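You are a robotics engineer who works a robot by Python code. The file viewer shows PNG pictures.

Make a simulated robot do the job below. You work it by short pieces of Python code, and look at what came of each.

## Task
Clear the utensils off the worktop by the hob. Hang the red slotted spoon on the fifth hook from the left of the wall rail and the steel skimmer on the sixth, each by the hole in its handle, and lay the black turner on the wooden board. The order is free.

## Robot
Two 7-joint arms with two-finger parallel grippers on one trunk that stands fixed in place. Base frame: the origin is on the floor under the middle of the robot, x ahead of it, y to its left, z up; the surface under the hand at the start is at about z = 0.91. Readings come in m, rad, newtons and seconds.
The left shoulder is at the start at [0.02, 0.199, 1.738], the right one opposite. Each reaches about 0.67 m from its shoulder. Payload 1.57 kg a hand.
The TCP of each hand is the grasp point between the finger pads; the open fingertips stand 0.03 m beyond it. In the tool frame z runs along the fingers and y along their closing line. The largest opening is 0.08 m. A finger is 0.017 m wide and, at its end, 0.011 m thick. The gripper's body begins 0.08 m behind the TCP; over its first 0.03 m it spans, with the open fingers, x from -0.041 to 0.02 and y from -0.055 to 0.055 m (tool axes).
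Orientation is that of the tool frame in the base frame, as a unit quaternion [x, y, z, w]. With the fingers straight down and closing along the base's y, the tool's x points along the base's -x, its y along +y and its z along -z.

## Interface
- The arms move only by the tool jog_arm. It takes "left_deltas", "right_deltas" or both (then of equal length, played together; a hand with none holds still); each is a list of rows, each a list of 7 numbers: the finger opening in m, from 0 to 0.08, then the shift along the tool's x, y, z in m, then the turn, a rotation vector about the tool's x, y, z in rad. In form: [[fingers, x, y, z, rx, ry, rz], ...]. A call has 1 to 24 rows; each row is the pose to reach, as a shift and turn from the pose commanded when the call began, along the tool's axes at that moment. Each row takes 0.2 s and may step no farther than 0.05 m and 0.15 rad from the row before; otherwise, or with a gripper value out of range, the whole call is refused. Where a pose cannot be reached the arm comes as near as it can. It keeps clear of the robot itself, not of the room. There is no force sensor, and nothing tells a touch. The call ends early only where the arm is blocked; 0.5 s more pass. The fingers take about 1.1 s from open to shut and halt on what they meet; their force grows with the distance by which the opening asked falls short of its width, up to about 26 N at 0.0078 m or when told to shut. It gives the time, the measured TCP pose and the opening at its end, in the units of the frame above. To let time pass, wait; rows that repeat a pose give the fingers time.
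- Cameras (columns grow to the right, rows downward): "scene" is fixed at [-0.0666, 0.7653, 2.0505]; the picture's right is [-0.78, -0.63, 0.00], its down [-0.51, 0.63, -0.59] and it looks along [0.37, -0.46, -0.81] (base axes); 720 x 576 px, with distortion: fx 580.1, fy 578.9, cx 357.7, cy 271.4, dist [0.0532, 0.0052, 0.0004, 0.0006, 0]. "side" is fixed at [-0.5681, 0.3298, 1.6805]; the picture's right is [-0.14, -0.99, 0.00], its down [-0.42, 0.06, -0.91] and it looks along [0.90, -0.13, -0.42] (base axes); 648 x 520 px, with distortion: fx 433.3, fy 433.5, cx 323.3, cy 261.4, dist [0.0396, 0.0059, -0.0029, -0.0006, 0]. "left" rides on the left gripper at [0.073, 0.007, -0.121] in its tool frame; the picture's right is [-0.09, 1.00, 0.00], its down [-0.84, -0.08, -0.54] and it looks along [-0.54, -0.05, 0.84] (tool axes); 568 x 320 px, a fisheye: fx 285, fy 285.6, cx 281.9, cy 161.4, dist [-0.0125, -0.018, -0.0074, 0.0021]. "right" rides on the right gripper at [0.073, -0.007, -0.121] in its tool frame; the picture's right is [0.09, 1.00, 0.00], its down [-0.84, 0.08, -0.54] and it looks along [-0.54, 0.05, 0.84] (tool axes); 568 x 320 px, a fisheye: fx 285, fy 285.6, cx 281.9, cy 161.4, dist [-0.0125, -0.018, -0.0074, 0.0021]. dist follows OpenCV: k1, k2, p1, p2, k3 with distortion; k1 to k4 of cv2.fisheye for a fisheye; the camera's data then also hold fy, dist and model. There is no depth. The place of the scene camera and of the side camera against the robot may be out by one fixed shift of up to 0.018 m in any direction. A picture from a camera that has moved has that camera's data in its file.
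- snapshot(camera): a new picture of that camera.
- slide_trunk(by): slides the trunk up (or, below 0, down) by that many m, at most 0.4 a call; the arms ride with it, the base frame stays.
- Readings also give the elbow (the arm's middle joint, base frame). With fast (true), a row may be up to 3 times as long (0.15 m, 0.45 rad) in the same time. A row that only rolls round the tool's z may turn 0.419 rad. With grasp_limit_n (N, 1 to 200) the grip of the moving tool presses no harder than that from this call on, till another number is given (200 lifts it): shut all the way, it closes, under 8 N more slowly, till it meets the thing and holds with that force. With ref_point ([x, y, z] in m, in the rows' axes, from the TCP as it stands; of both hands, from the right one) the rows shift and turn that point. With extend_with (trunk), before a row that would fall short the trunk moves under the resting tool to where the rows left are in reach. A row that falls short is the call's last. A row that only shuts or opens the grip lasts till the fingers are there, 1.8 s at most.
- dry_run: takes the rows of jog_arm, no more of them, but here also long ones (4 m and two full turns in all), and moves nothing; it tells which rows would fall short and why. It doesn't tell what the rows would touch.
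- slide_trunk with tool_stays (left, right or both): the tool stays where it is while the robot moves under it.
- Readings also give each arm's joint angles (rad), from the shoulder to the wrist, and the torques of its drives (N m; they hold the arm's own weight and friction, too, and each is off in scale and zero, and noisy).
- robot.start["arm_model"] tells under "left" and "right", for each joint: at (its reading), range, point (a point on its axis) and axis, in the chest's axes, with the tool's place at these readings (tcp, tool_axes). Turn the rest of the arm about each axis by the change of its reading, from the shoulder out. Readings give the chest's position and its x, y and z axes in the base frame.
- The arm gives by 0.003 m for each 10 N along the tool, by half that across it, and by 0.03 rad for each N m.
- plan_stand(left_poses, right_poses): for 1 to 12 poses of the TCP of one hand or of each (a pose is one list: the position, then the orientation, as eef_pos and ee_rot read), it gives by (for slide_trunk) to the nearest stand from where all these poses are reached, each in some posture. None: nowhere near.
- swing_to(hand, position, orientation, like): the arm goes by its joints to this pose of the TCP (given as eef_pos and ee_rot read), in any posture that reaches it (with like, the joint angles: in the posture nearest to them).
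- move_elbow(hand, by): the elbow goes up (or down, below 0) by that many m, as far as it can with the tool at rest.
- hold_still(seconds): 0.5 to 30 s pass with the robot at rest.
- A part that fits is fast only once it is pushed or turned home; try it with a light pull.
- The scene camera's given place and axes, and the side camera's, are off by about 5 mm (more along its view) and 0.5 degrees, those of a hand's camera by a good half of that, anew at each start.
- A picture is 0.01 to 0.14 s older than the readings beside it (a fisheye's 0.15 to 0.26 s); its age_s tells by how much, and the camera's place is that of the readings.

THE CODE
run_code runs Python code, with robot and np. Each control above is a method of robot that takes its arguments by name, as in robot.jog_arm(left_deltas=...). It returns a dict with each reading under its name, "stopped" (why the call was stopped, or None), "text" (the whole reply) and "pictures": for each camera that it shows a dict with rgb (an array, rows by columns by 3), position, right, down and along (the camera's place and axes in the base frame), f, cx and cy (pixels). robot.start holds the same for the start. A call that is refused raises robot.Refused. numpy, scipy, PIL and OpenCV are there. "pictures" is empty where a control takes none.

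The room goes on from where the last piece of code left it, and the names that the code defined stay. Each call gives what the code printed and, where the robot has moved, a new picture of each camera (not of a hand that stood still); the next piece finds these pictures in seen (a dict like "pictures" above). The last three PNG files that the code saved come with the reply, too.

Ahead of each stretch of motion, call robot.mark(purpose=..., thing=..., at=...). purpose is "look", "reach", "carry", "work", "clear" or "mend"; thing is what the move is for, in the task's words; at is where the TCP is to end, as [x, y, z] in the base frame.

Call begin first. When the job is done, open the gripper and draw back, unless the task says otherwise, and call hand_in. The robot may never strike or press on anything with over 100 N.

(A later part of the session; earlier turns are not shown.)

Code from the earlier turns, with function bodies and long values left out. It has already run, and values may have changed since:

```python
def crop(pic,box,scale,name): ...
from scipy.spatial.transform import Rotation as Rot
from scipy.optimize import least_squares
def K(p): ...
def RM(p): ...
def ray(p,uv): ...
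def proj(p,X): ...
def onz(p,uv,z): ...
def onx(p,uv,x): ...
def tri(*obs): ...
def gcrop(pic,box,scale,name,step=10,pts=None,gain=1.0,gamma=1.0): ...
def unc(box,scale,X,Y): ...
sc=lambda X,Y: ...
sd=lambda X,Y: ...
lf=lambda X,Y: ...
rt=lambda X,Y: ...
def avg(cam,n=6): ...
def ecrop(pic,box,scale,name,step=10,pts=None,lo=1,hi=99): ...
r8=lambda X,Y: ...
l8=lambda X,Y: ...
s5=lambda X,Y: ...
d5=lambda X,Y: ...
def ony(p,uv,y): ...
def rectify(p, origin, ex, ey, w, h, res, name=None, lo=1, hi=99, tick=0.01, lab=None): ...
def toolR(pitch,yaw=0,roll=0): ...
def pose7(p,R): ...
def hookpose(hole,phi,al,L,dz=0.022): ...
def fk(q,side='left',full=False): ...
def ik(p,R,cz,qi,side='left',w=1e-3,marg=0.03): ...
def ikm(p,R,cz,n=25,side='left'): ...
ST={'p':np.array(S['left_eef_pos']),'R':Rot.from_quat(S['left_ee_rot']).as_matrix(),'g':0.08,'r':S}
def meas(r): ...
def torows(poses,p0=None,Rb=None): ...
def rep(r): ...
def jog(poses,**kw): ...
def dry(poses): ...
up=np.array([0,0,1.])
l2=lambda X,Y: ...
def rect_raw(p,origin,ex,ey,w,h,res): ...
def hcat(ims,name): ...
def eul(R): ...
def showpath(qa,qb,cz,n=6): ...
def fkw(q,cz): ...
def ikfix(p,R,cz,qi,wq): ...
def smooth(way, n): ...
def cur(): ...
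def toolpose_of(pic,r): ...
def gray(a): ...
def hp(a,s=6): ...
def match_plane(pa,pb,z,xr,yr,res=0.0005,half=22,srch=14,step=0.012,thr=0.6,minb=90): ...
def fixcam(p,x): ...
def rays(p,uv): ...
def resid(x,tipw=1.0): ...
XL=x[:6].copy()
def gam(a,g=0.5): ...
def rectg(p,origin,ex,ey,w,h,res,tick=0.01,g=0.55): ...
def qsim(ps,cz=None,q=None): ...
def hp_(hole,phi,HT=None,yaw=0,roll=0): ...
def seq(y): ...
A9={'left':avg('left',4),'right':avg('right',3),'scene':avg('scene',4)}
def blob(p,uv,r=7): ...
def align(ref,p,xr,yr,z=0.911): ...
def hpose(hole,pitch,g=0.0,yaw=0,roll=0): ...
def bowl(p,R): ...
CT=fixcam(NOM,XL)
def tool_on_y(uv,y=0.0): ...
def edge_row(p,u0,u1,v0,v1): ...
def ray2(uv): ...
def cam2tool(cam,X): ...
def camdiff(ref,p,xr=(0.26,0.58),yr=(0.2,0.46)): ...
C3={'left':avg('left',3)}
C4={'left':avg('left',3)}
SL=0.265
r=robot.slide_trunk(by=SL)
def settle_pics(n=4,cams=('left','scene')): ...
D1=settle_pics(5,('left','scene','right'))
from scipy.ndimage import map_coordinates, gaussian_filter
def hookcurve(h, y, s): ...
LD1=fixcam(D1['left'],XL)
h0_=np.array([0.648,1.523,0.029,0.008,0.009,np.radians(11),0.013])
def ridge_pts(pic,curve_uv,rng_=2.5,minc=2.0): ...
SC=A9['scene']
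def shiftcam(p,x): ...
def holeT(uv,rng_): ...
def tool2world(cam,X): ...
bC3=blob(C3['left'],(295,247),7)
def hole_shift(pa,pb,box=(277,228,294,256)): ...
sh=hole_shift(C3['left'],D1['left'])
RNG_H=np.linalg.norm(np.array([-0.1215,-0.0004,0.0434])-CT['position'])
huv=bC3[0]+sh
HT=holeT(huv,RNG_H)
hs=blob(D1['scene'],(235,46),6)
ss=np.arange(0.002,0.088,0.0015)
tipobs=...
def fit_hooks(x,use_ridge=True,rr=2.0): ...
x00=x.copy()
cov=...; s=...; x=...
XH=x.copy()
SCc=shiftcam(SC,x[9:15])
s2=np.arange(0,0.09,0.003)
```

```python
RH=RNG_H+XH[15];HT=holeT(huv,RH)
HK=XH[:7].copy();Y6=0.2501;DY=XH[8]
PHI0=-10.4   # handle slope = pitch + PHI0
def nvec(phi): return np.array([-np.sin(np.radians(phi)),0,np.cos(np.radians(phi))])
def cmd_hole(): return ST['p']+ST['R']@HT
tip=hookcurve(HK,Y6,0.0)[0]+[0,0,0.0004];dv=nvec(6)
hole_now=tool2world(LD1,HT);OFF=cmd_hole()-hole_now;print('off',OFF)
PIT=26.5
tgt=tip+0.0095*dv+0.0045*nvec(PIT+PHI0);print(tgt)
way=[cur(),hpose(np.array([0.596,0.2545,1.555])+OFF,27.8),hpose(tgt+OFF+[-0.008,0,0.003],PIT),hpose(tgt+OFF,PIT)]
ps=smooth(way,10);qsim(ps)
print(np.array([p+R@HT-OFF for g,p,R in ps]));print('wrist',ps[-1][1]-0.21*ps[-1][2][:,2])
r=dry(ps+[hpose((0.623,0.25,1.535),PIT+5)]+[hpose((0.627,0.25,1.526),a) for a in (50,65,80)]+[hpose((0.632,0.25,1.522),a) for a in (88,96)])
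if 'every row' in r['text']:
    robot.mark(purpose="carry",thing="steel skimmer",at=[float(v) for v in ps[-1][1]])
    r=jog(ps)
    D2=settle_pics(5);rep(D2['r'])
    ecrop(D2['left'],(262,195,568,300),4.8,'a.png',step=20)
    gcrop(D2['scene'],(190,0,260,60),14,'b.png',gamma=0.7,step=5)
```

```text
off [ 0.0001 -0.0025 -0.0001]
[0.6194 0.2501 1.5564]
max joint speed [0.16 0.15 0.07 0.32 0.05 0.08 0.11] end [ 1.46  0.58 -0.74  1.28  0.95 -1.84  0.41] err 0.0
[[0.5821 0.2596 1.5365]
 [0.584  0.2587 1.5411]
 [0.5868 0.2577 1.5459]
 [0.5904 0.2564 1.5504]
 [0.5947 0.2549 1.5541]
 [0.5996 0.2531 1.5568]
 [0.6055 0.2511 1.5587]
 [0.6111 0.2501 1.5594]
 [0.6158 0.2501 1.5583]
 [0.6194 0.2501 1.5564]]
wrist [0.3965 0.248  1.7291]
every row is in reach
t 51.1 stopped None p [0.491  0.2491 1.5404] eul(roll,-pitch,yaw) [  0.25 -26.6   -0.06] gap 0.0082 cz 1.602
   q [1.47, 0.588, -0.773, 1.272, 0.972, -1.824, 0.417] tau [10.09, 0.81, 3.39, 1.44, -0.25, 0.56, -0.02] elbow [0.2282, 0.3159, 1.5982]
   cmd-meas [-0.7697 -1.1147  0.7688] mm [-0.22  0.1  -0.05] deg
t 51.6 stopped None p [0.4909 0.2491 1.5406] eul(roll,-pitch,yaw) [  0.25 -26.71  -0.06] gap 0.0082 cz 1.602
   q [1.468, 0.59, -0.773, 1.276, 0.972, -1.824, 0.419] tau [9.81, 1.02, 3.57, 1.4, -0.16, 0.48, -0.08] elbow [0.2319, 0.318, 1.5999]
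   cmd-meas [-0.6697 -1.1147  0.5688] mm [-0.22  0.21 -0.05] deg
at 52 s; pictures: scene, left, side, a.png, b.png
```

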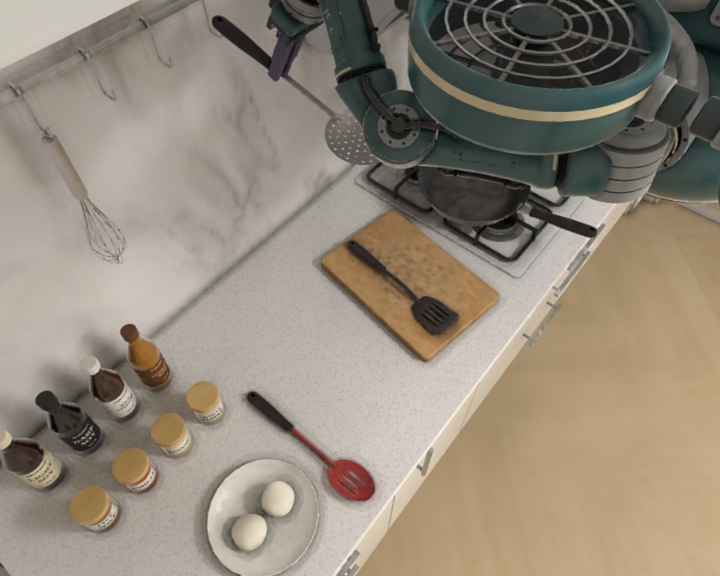

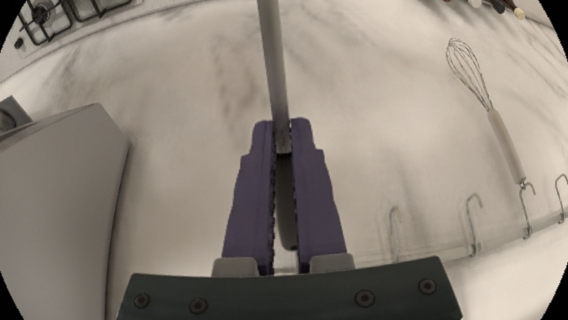

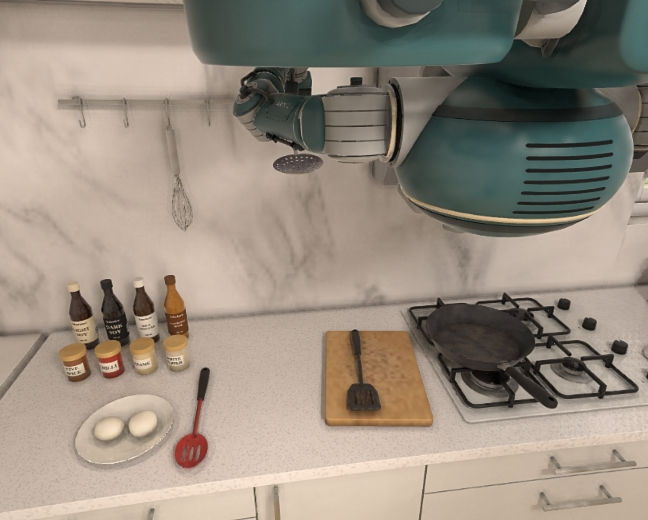

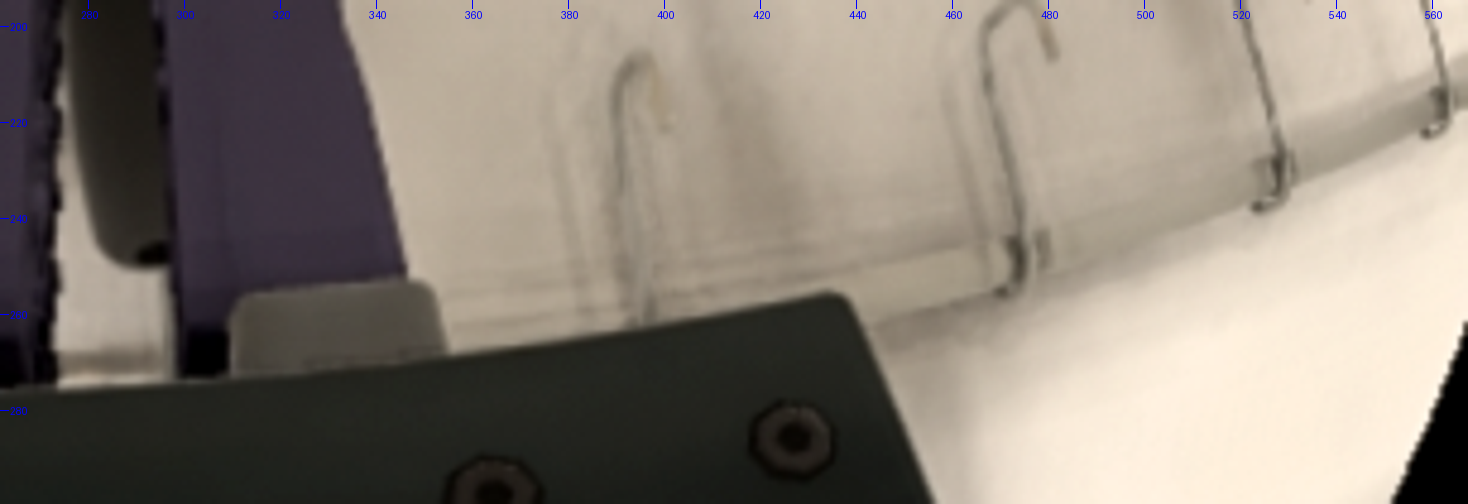

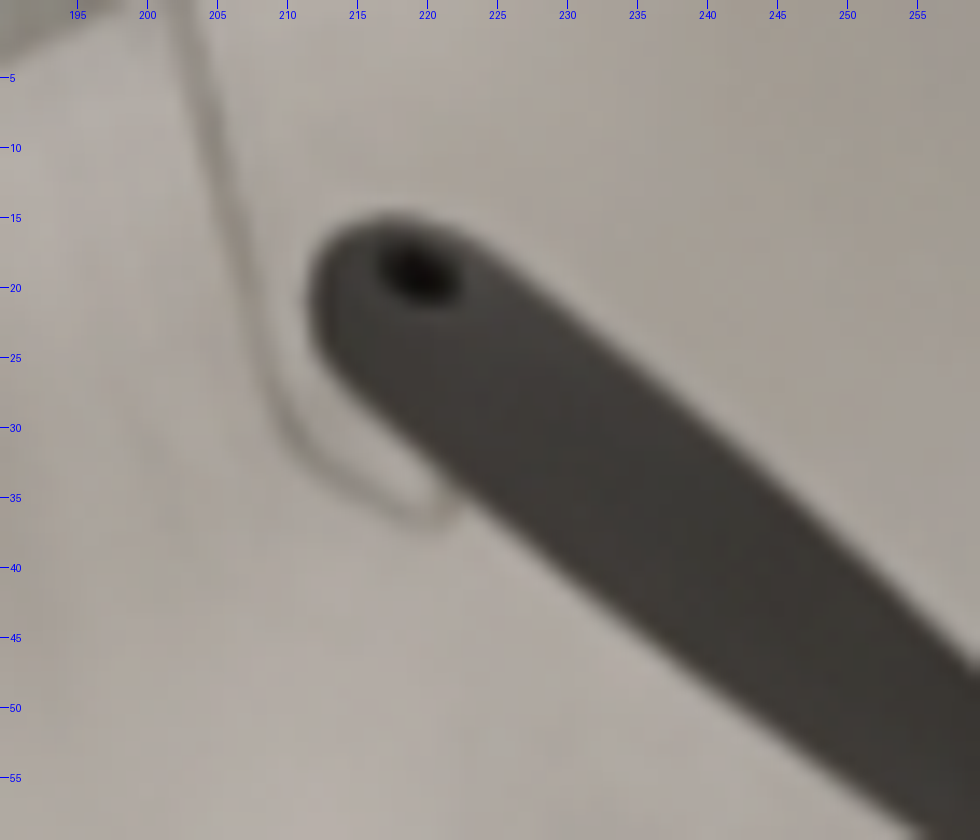

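```python
def locate(D,hooks=(1,2,3,4),scene_uv=None,huv_=None,name='a.png',box=(262,165,568,290),sb=(190,0,260,60),skip=None):
    huv_=huv if huv_ is None else huv_
    L0=fixcam(D['left'],XL);Hh=holeT(huv_,RH);ss=np.arange(0.002,0.085,0.0015)
    # pose error: shift of the hole point and turn about it
    piv=tool2world(L0,Hh)
    def cam(z):
        q=dict(L0);Rr=Rot.from_rotvec(z[3:6]).as_matrix();q['position']=piv+Rr@(L0['position']-piv)+z[:3];q['right'],q['down'],q['along']=(Rr@RM(L0)).T;return q
    z=np.zeros(6);res={}
    for use_scene in ((False,True) if scene_uv is not None else (False,)):
        for it,rr in enumerate((3.0,2.0,1.5)):
            R_=[]
            for i in hooks:
                uv=proj(cam(z),hookcurve(HK,XH[7]+i*DY,ss));rp=ridge_pts(cam(z),uv,rr,2.5)
                if len(rp)>1: R_.append((i,hookcurve(HK,XH[7]+i*DY,ss[[t[0] for t in rp]]),np.array([t[1] for t in rp]),np.array([t[2] for t in rp])))
            def f(z):
                c=cam(z);o=[np.sum((proj(c,X).reshape(-1,2)-uv)*n,1)/0.8 for i,X,uv,n in R_]
                if use_scene: o.append((proj(SCc,piv+z[:3])-scene_uv)/0.25)
                return np.concatenate(o+[z[:3]/0.0015,z[3:]/0.003])
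            s=least_squares(f,z,loss='soft_l1',x_scale=0.001);z=s.x
        print('scene' if use_scene else 'hand ','hole',piv+z[:3],'corr',(z*1000).round(2),'sd',(np.sqrt(np.diag(np.linalg.inv(s.jac.T@s.jac)))[:3]*1000).round(2),'n',[len(t[1]) for t in R_],'scene px',proj(SCc,piv+z[:3]).round(2))
    c=cam(z)
    ecrop(D['left'],box,4.8,name,step=20,pts=np.vstack([proj(c,hookcurve(HK,XH[7]+DY*i,s2)) for i in range(6)]),lo=25,hi=100)
    return piv+z[:3],c
print(hole_shift(C3['left'],D2['left']))
hs2=blob(D2['scene'],(219.5,19),6);print(hs2)
hole2,c2=locate(D2,scene_uv=hs2[0]);print('target',tgt,'error mm',(hole2-tgt)*1000)
gcrop(D2['scene'],(190,0,260,60),14,'b.png',gamma=0.7,step=5,pts=np.vstack([proj(SCc,hookcurve(HK,XH[7],s2)),proj(SCc,tgt)]))
ecrop(D2['left'],(262,225,312,285),16,'c.png',step=5,pts=proj(c2,hookcurve(HK,Y6,np.arange(0,0.11,0.003))))
```

```text
[0.0132 0.019 ]
(array([219.3815,  19.157 ]), np.float64(5.25), np.float64(4.0))
hand  hole [0.6196 0.249  1.5555] corr [ 0.75  1.84  0.78  3.74 -0.82 -0.72] sd [0.89 0.34 0.56] n [35, 56, 56, 47] scene px [220.02  19.34]
scene hole [0.6205 0.2493 1.5555] corr [ 1.59  2.11  0.77  3.46 -0.54  0.97] sd [0.47 0.2  0.35] n [35, 56, 56, 47] scene px [219.5   19.22]
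target [0.6194 0.2501 1.5564] error mm [ 1.1115 -0.7866 -0.8663]
at 52 s; pictures: a.png, b.png, c.png
```

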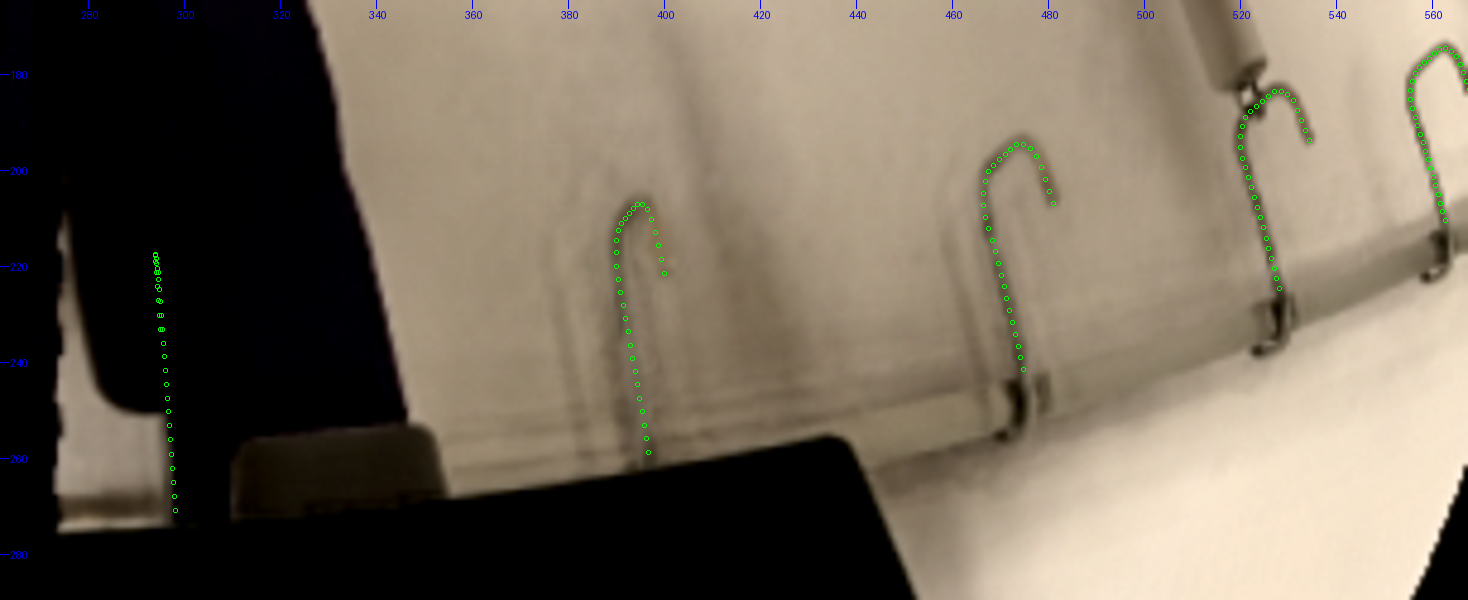

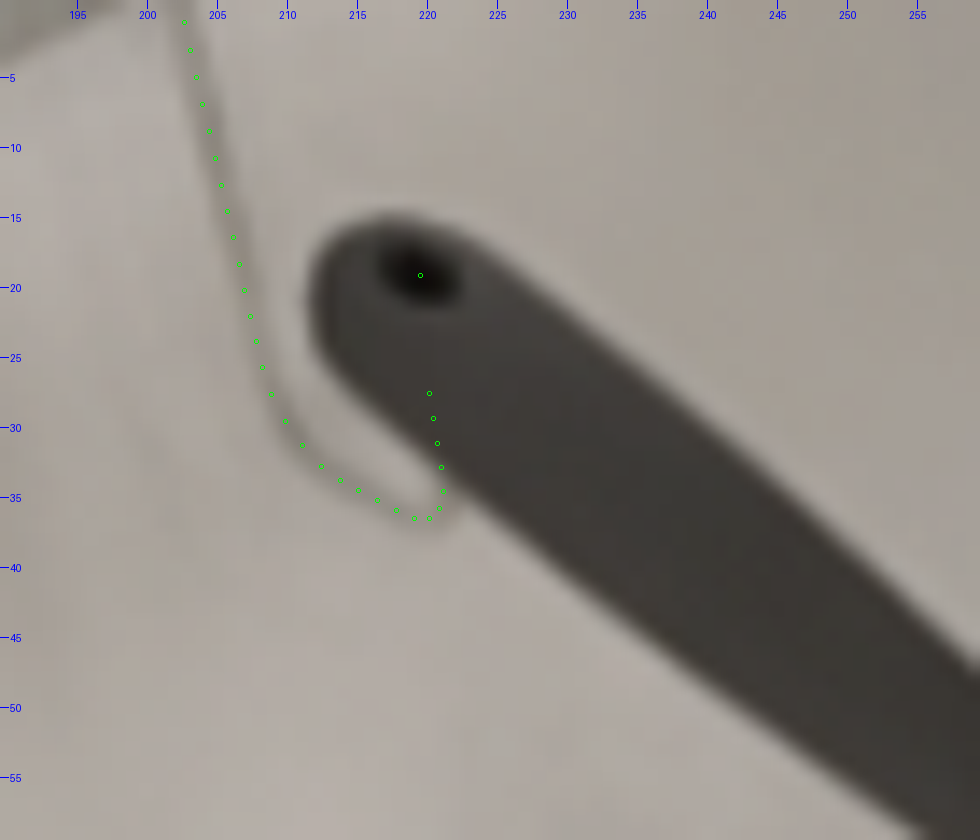

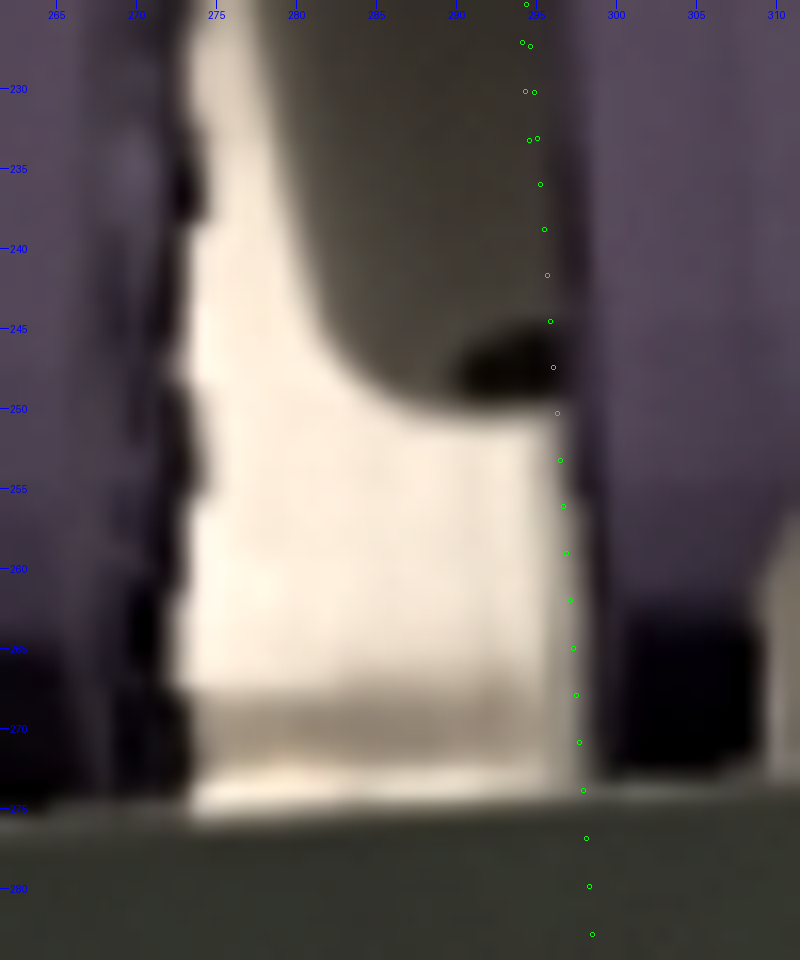

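```python
Y6=0.2500;tip=hookcurve(HK,Y6,0.0)[0]+[0,0,0.0004]
hole2m=np.array([0.6202,0.2492,1.5555])
OFF=cmd_hole()-hole2m;print(OFF)
def top_at(s,pitch): return tip+s*dv+0.0045*nvec(pitch+PHI0)
robot.mark(purpose="work",thing="steel skimmer",at=[float(v) for v in hpose(top_at(0.0,PIT)+OFF,PIT)[1]])
ps=[hpose(top_at(s,PIT)+OFF,PIT) for s in (0.0078,0.0065,0.005,0.0035,0.002,0.0005)]
r=jog(ps)
D3=settle_pics(4);rep(D3['r'])
print('shift in grip',hole_shift(C3['left'],D3['left']))
hs3=blob(D3['scene'],proj(SCc,top_at(0.0005,PIT)),6);print(hs3)
hole3,c3=locate(D3,scene_uv=hs3[0]);print('error mm',(hole3-top_at(0.0005,PIT))*1000)
gcrop(D3['scene'],(190,0,260,60),14,'b.png',gamma=0.6,step=5)
ecrop(D3['left'],(262,225,312,285),16,'c.png',step=5)
```

```text
[-0.0007 -0.0016  0.0007]
t 53.2 stopped None p [0.491  0.2491 1.5323] eul(roll,-pitch,yaw) [  0.25 -26.71  -0.06] gap 0.0082 cz 1.602
   q [1.44, 0.6, -0.771, 1.302, 0.97, -1.81, 0.428] tau [9.78, 1.21, 3.56, 1.24, -0.19, 0.43, -0.07] elbow [0.2284, 0.3187, 1.5925]
   cmd-meas [-0.6664 -0.3147  0.7876] mm [-0.22  0.21 -0.05] deg
t 53.7 stopped None p [0.4909 0.2493 1.5324] eul(roll,-pitch,yaw) [  0.25 -26.6   -0.06] gap 0.0082 cz 1.602
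   q [1.44, 0.6, -0.771, 1.3, 0.97, -1.81, 0.428] tau [10.17, 0.62, 3.42, 1.28, -0.17, 0.46, -0.07] elbow [0.2284, 0.3187, 1.5925]
   cmd-meas [-0.5664 -0.5147  0.6876] mm [-0.22  0.1  -0.05] deg
shift in grip [0.0163 0.0085]
(array([219.9854,  24.3939]), np.float64(4.5), np.float64(3.375))
hand  hole [0.6198 0.2499 1.5464] corr [ 0.76  0.43 -0.72  3.44 -0.59 -0.81] sd [0.86 0.32 0.52] n [39, 56, 56, 42] scene px [220.71  25.29]
scene hole [0.6207 0.2501 1.5468] corr [ 1.65  0.6  -0.36  2.   -0.05  1.37] sd [0.53 0.22 0.46] n [38, 56, 56, 42] scene px [220.17  24.89]
error mm [ 0.361   0.093  -0.6602]
at 54 s; pictures: scene, left, side, a.png, b.png, c.png
```

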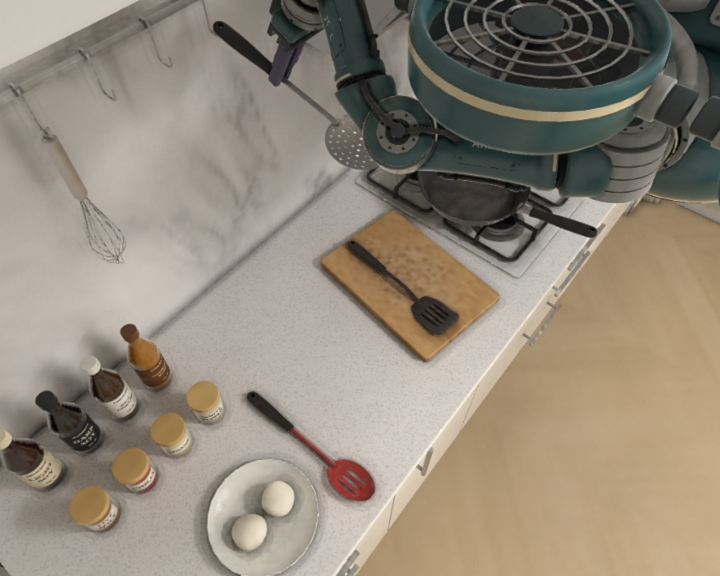

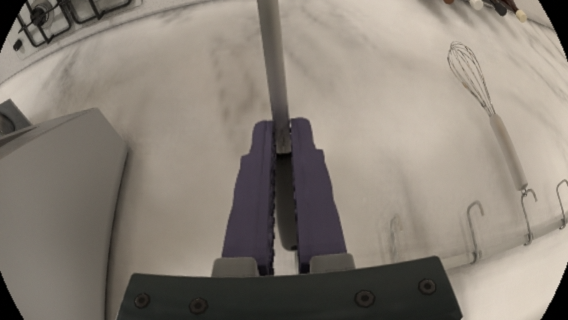

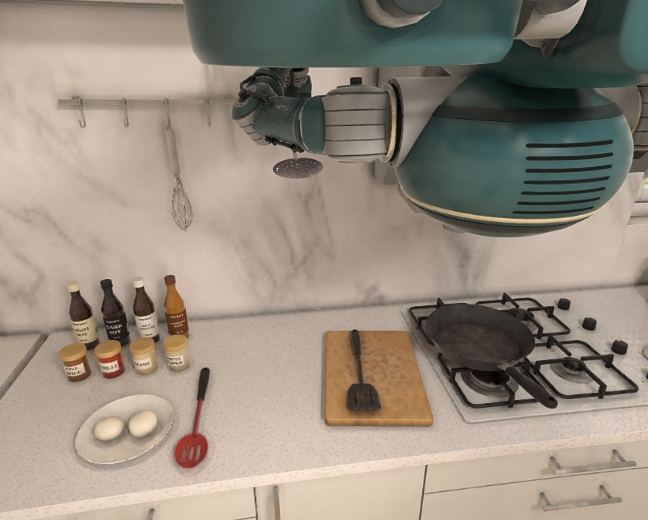

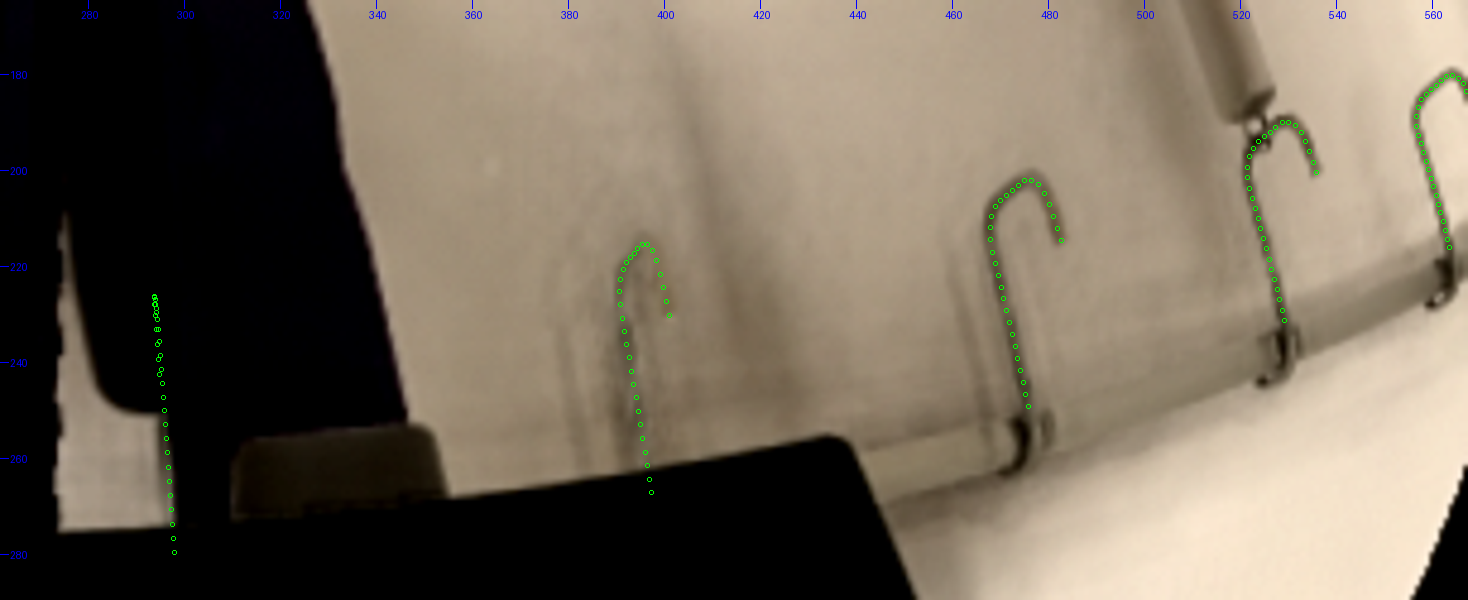

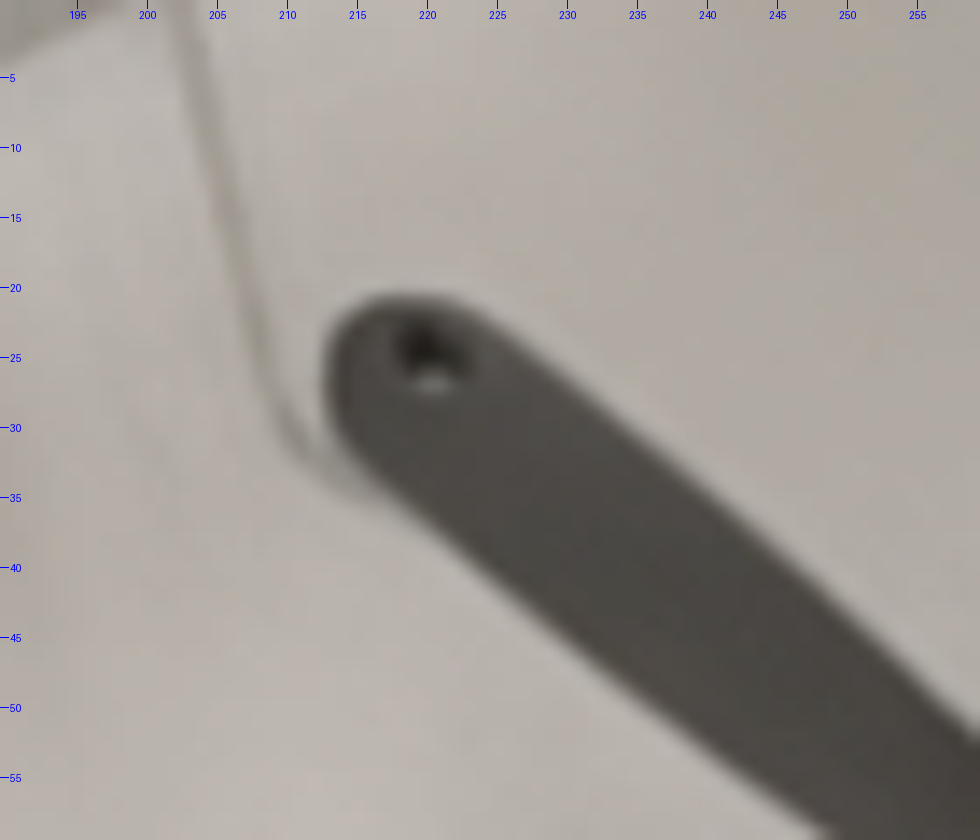

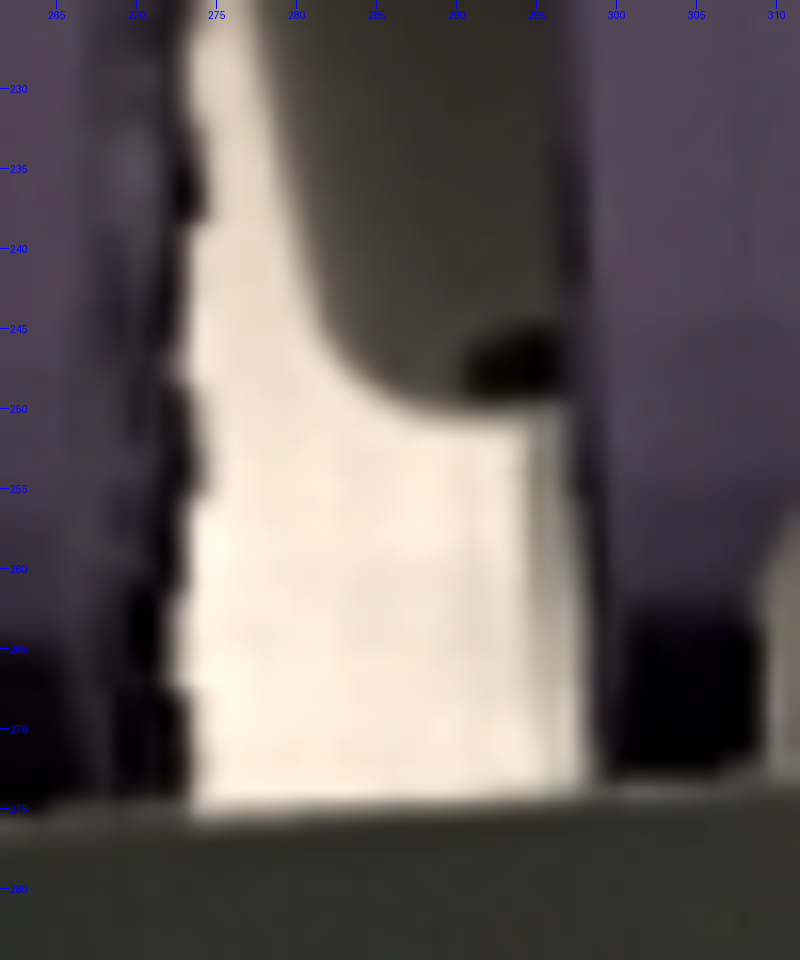

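```python
HKm=HK.copy();HKm[5]=np.radians(5)
def wire_mid(s,y):
    # centre of the hole for arc length s: chord-averaged wire, so it sits a little inside the bend
    c=hookcurve(HKm,y,np.array([s-0.0045,s,s+0.0045]));return 0.25*c[0]+0.5*c[1]+0.25*c[2]
PHI_TAB=np.array([16.1,18,21,26,35,50,65,78,84,88]);S_TAB=np.array([0.0,0.004,0.008,0.0112,0.0138,0.0168,0.0197,0.0228,0.0255,0.028])
def top_path(u,y):
    # u: index along the table
    k=np.arange(len(S_TAB));phi=np.interp(u,k,PHI_TAB);s=np.interp(u,k,S_TAB)
    return wire_mid(s,y)+0.0045*nvec(phi)-up*0.0008*np.clip((phi-78)/10,0,1),phi-PHI0
def stage(u0,u1,n,y,off0,off1):
    k=np.linspace(u0,u1,200);T=[top_path(u,y) for u in k]
    d=np.array([np.hypot(np.linalg.norm(T[i+1][0]-T[i][0])/0.0015,(T[i+1][1]-T[i][1])/1.2) for i in range(199)]);c=np.r_[0,np.cumsum(d)]/d.sum()
    t=np.linspace(0,1,n+1)[1:];te=0.6*t+0.4*(3*t**2-2*t**3);out=[]
    for a,u in zip(t,np.interp(te,c,k)):
        h,pit=top_path(u,y);out.append(hpose(h+off0+(off1-off0)*min(1,a*3),pit))
    return out
hole3m=np.array([0.6204,0.2500,1.5466])
off0=cmd_hole()-top_path(0,Y6)[0];OFF=cmd_hole()-hole3m;print(off0,OFF,top_path(0,Y6))
ps=stage(0,4.2,20,Y6,off0,OFF);qsim(ps)
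robot.mark(purpose="work",thing="steel skimmer",at=[float(v) for v in hpose(top_path(9,Y6)[0]+OFF,top_path(9,Y6)[1])[1]])
r=jog(ps)
def check(u,y,hooks=(1,2,3,4),ref=None,sb=(190,0,260,60)):
    D=settle_pics(4);sh=hole_shift(C3['left'] if ref is None else ref,D['left']);print('shift in grip',sh)
    h,c=locate(D,hooks,box=(262,160,568,320));t=top_path(u,y)[0];print('error mm',(h-t)*1000)
    gcrop(D['scene'],sb,14,'b.png',gamma=0.6,step=5,pts=[proj(SCc,t),proj(SCc,hookcurve(HK,y,0.0)[0])])
    ecrop(D['left'],(262,225,312,285),16,'c.png',step=5,pts=proj(c,hookcurve(HK,y,np.arange(0,0.06,0.006))))
    return D,h
D4,h4=check(4.2,Y6)
```

```text
[-0.0007 -0.0016  0.0018] [-0.0008 -0.0016  0.0016] (array([0.6202, 0.25  , 1.5464]), np.float64(26.5))
max joint speed [0.14 0.08 0.02 0.18 0.1  0.16 0.07] end [ 1.    0.82 -0.73  1.76  0.72 -1.34  0.65] err 0.0
t 58.0 stopped None p [0.5071 0.249  1.4721] eul(roll,-pitch,yaw) [ -0.23 -48.16   0.23] gap 0.0082 cz 1.6045
   q [1.011, 0.82, -0.742, 1.754, 0.726, -1.333, 0.649] tau [8.3, 2.99, 4.89, 1.42, -0.56, 0.8, -0.04] elbow [0.1793, 0.3649, 1.5255]
   cmd-meas [-0.7064 -0.2147 -0.8502] mm [ 0.15 -0.24 -0.06] deg
shift in grip [0.0021 0.03  ]
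hand  hole [0.6214 0.2494 1.5327] corr [ 0.64 -0.13 -1.17  2.22 -1.   -0.5 ] sd [0.92 0.38 0.39] n [29, 40, 56, 38] scene px [221.91  33.13]
error mm [-0.0643 -0.5528  0.8613]
at 59 s; pictures: scene, left, side, a.png, b.png, c.png
```

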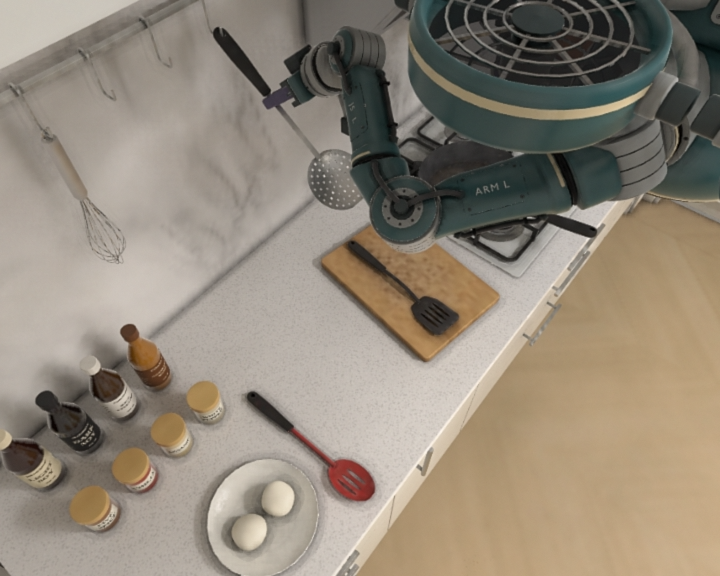

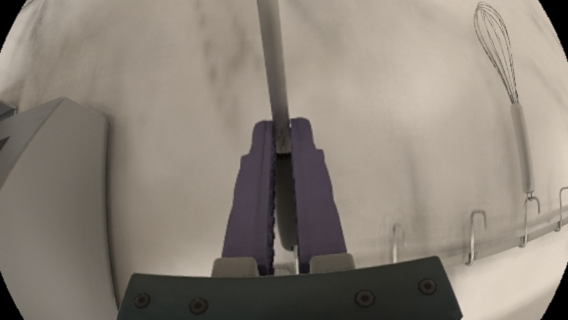

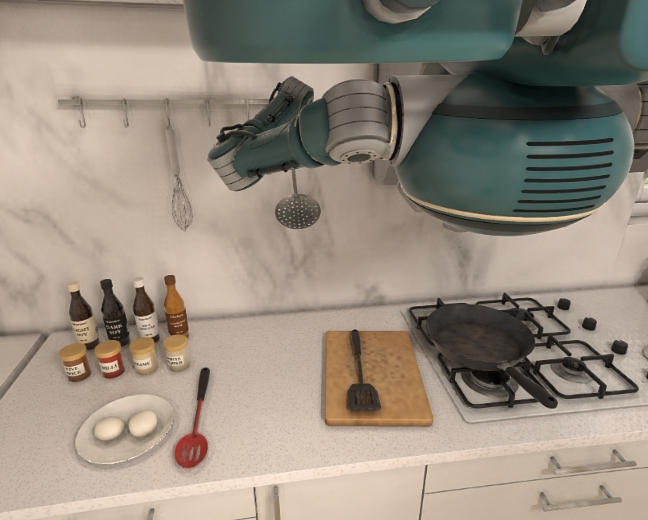

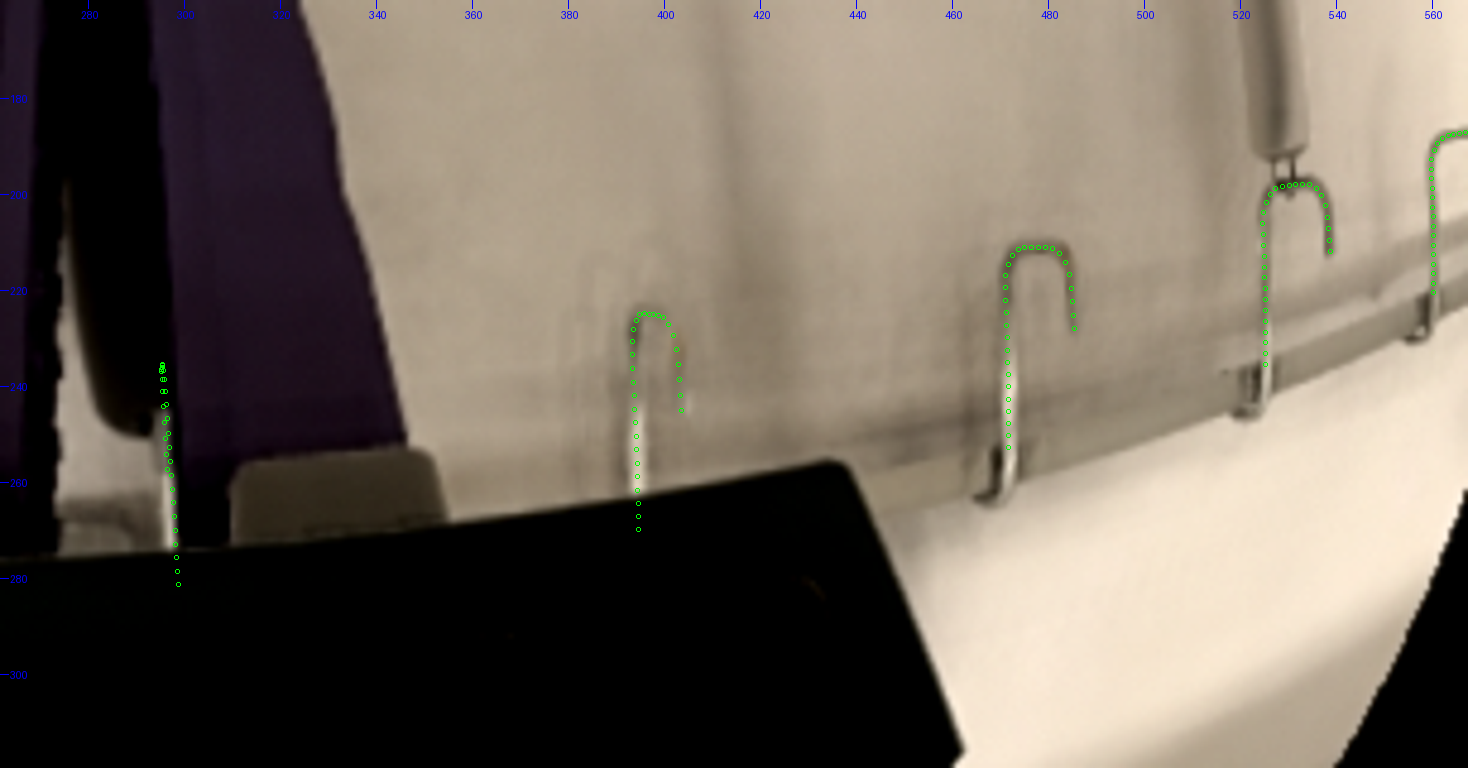

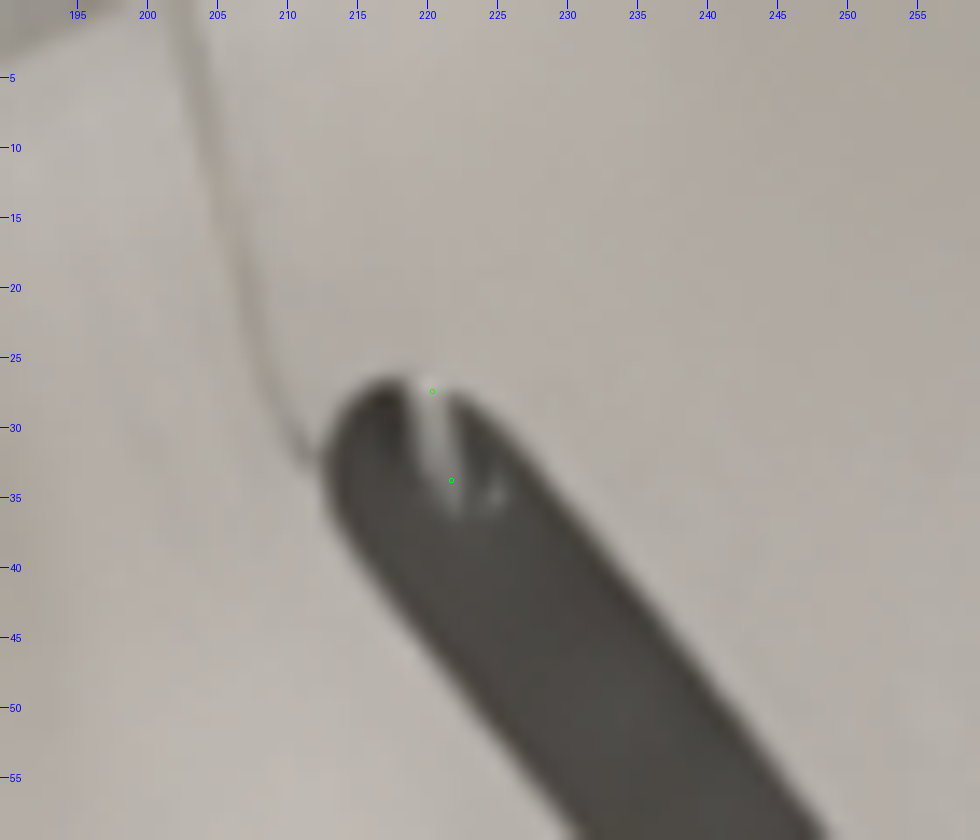

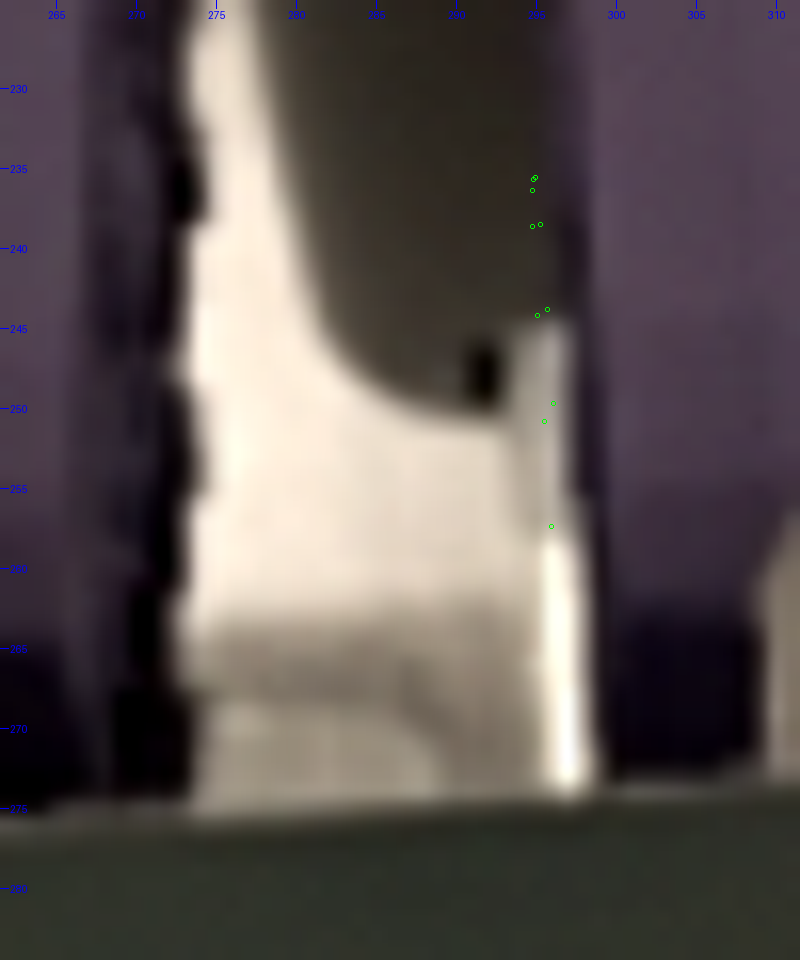

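```python
off0=OFF.copy();OFF=OFF+np.array([0,0.0002,-0.0007])
ps1=stage(4.2,6.3,20,Y6,off0,OFF);ps2=stage(6.3,9,18,Y6,OFF,OFF);Q=qsim(ps1+ps2)
r=dry((ps1+ps2)[1::2])
if 'every row' in r['text']:
    r=jog(ps1)
    D5,h5=check(6.3,Y6)
```

```text
max joint speed [0.15 0.33 0.48 0.3  0.35 0.4  0.36] end [ 0.68  0.    0.33  0.72 -0.79  0.4   0.58] err 0.0
every row is in reach
t 63.0 stopped None p [0.5584 0.25   1.4148] eul(roll,-pitch,yaw) [  0.38 -78.97  -0.46] gap 0.0082 cz 1.6046
   q [0.565, 0.649, -0.618, 1.543, -0.157, -0.559, 0.993] tau [7.82, 3.45, 3.23, 2.72, -0.23, 0.39, -0.13] elbow [0.1458, 0.335, 1.4468]
   cmd-meas [-0.6216 -1.0147  0.6015] mm [-0.07 -0.33  0.09] deg
shift in grip [0.01 0.01]
hand  hole [0.6239 0.2494 1.5268] corr [ 0.33  1.01  0.18 -0.04 -1.12 -0.87] sd [0.82 0.35 0.62] n [25, 41, 56, 27] scene px [221.56  36.13]
error mm [-0.8128 -0.5709  0.1697]
at 63 s; pictures: scene, left, side, a.png, b.png, c.png
```

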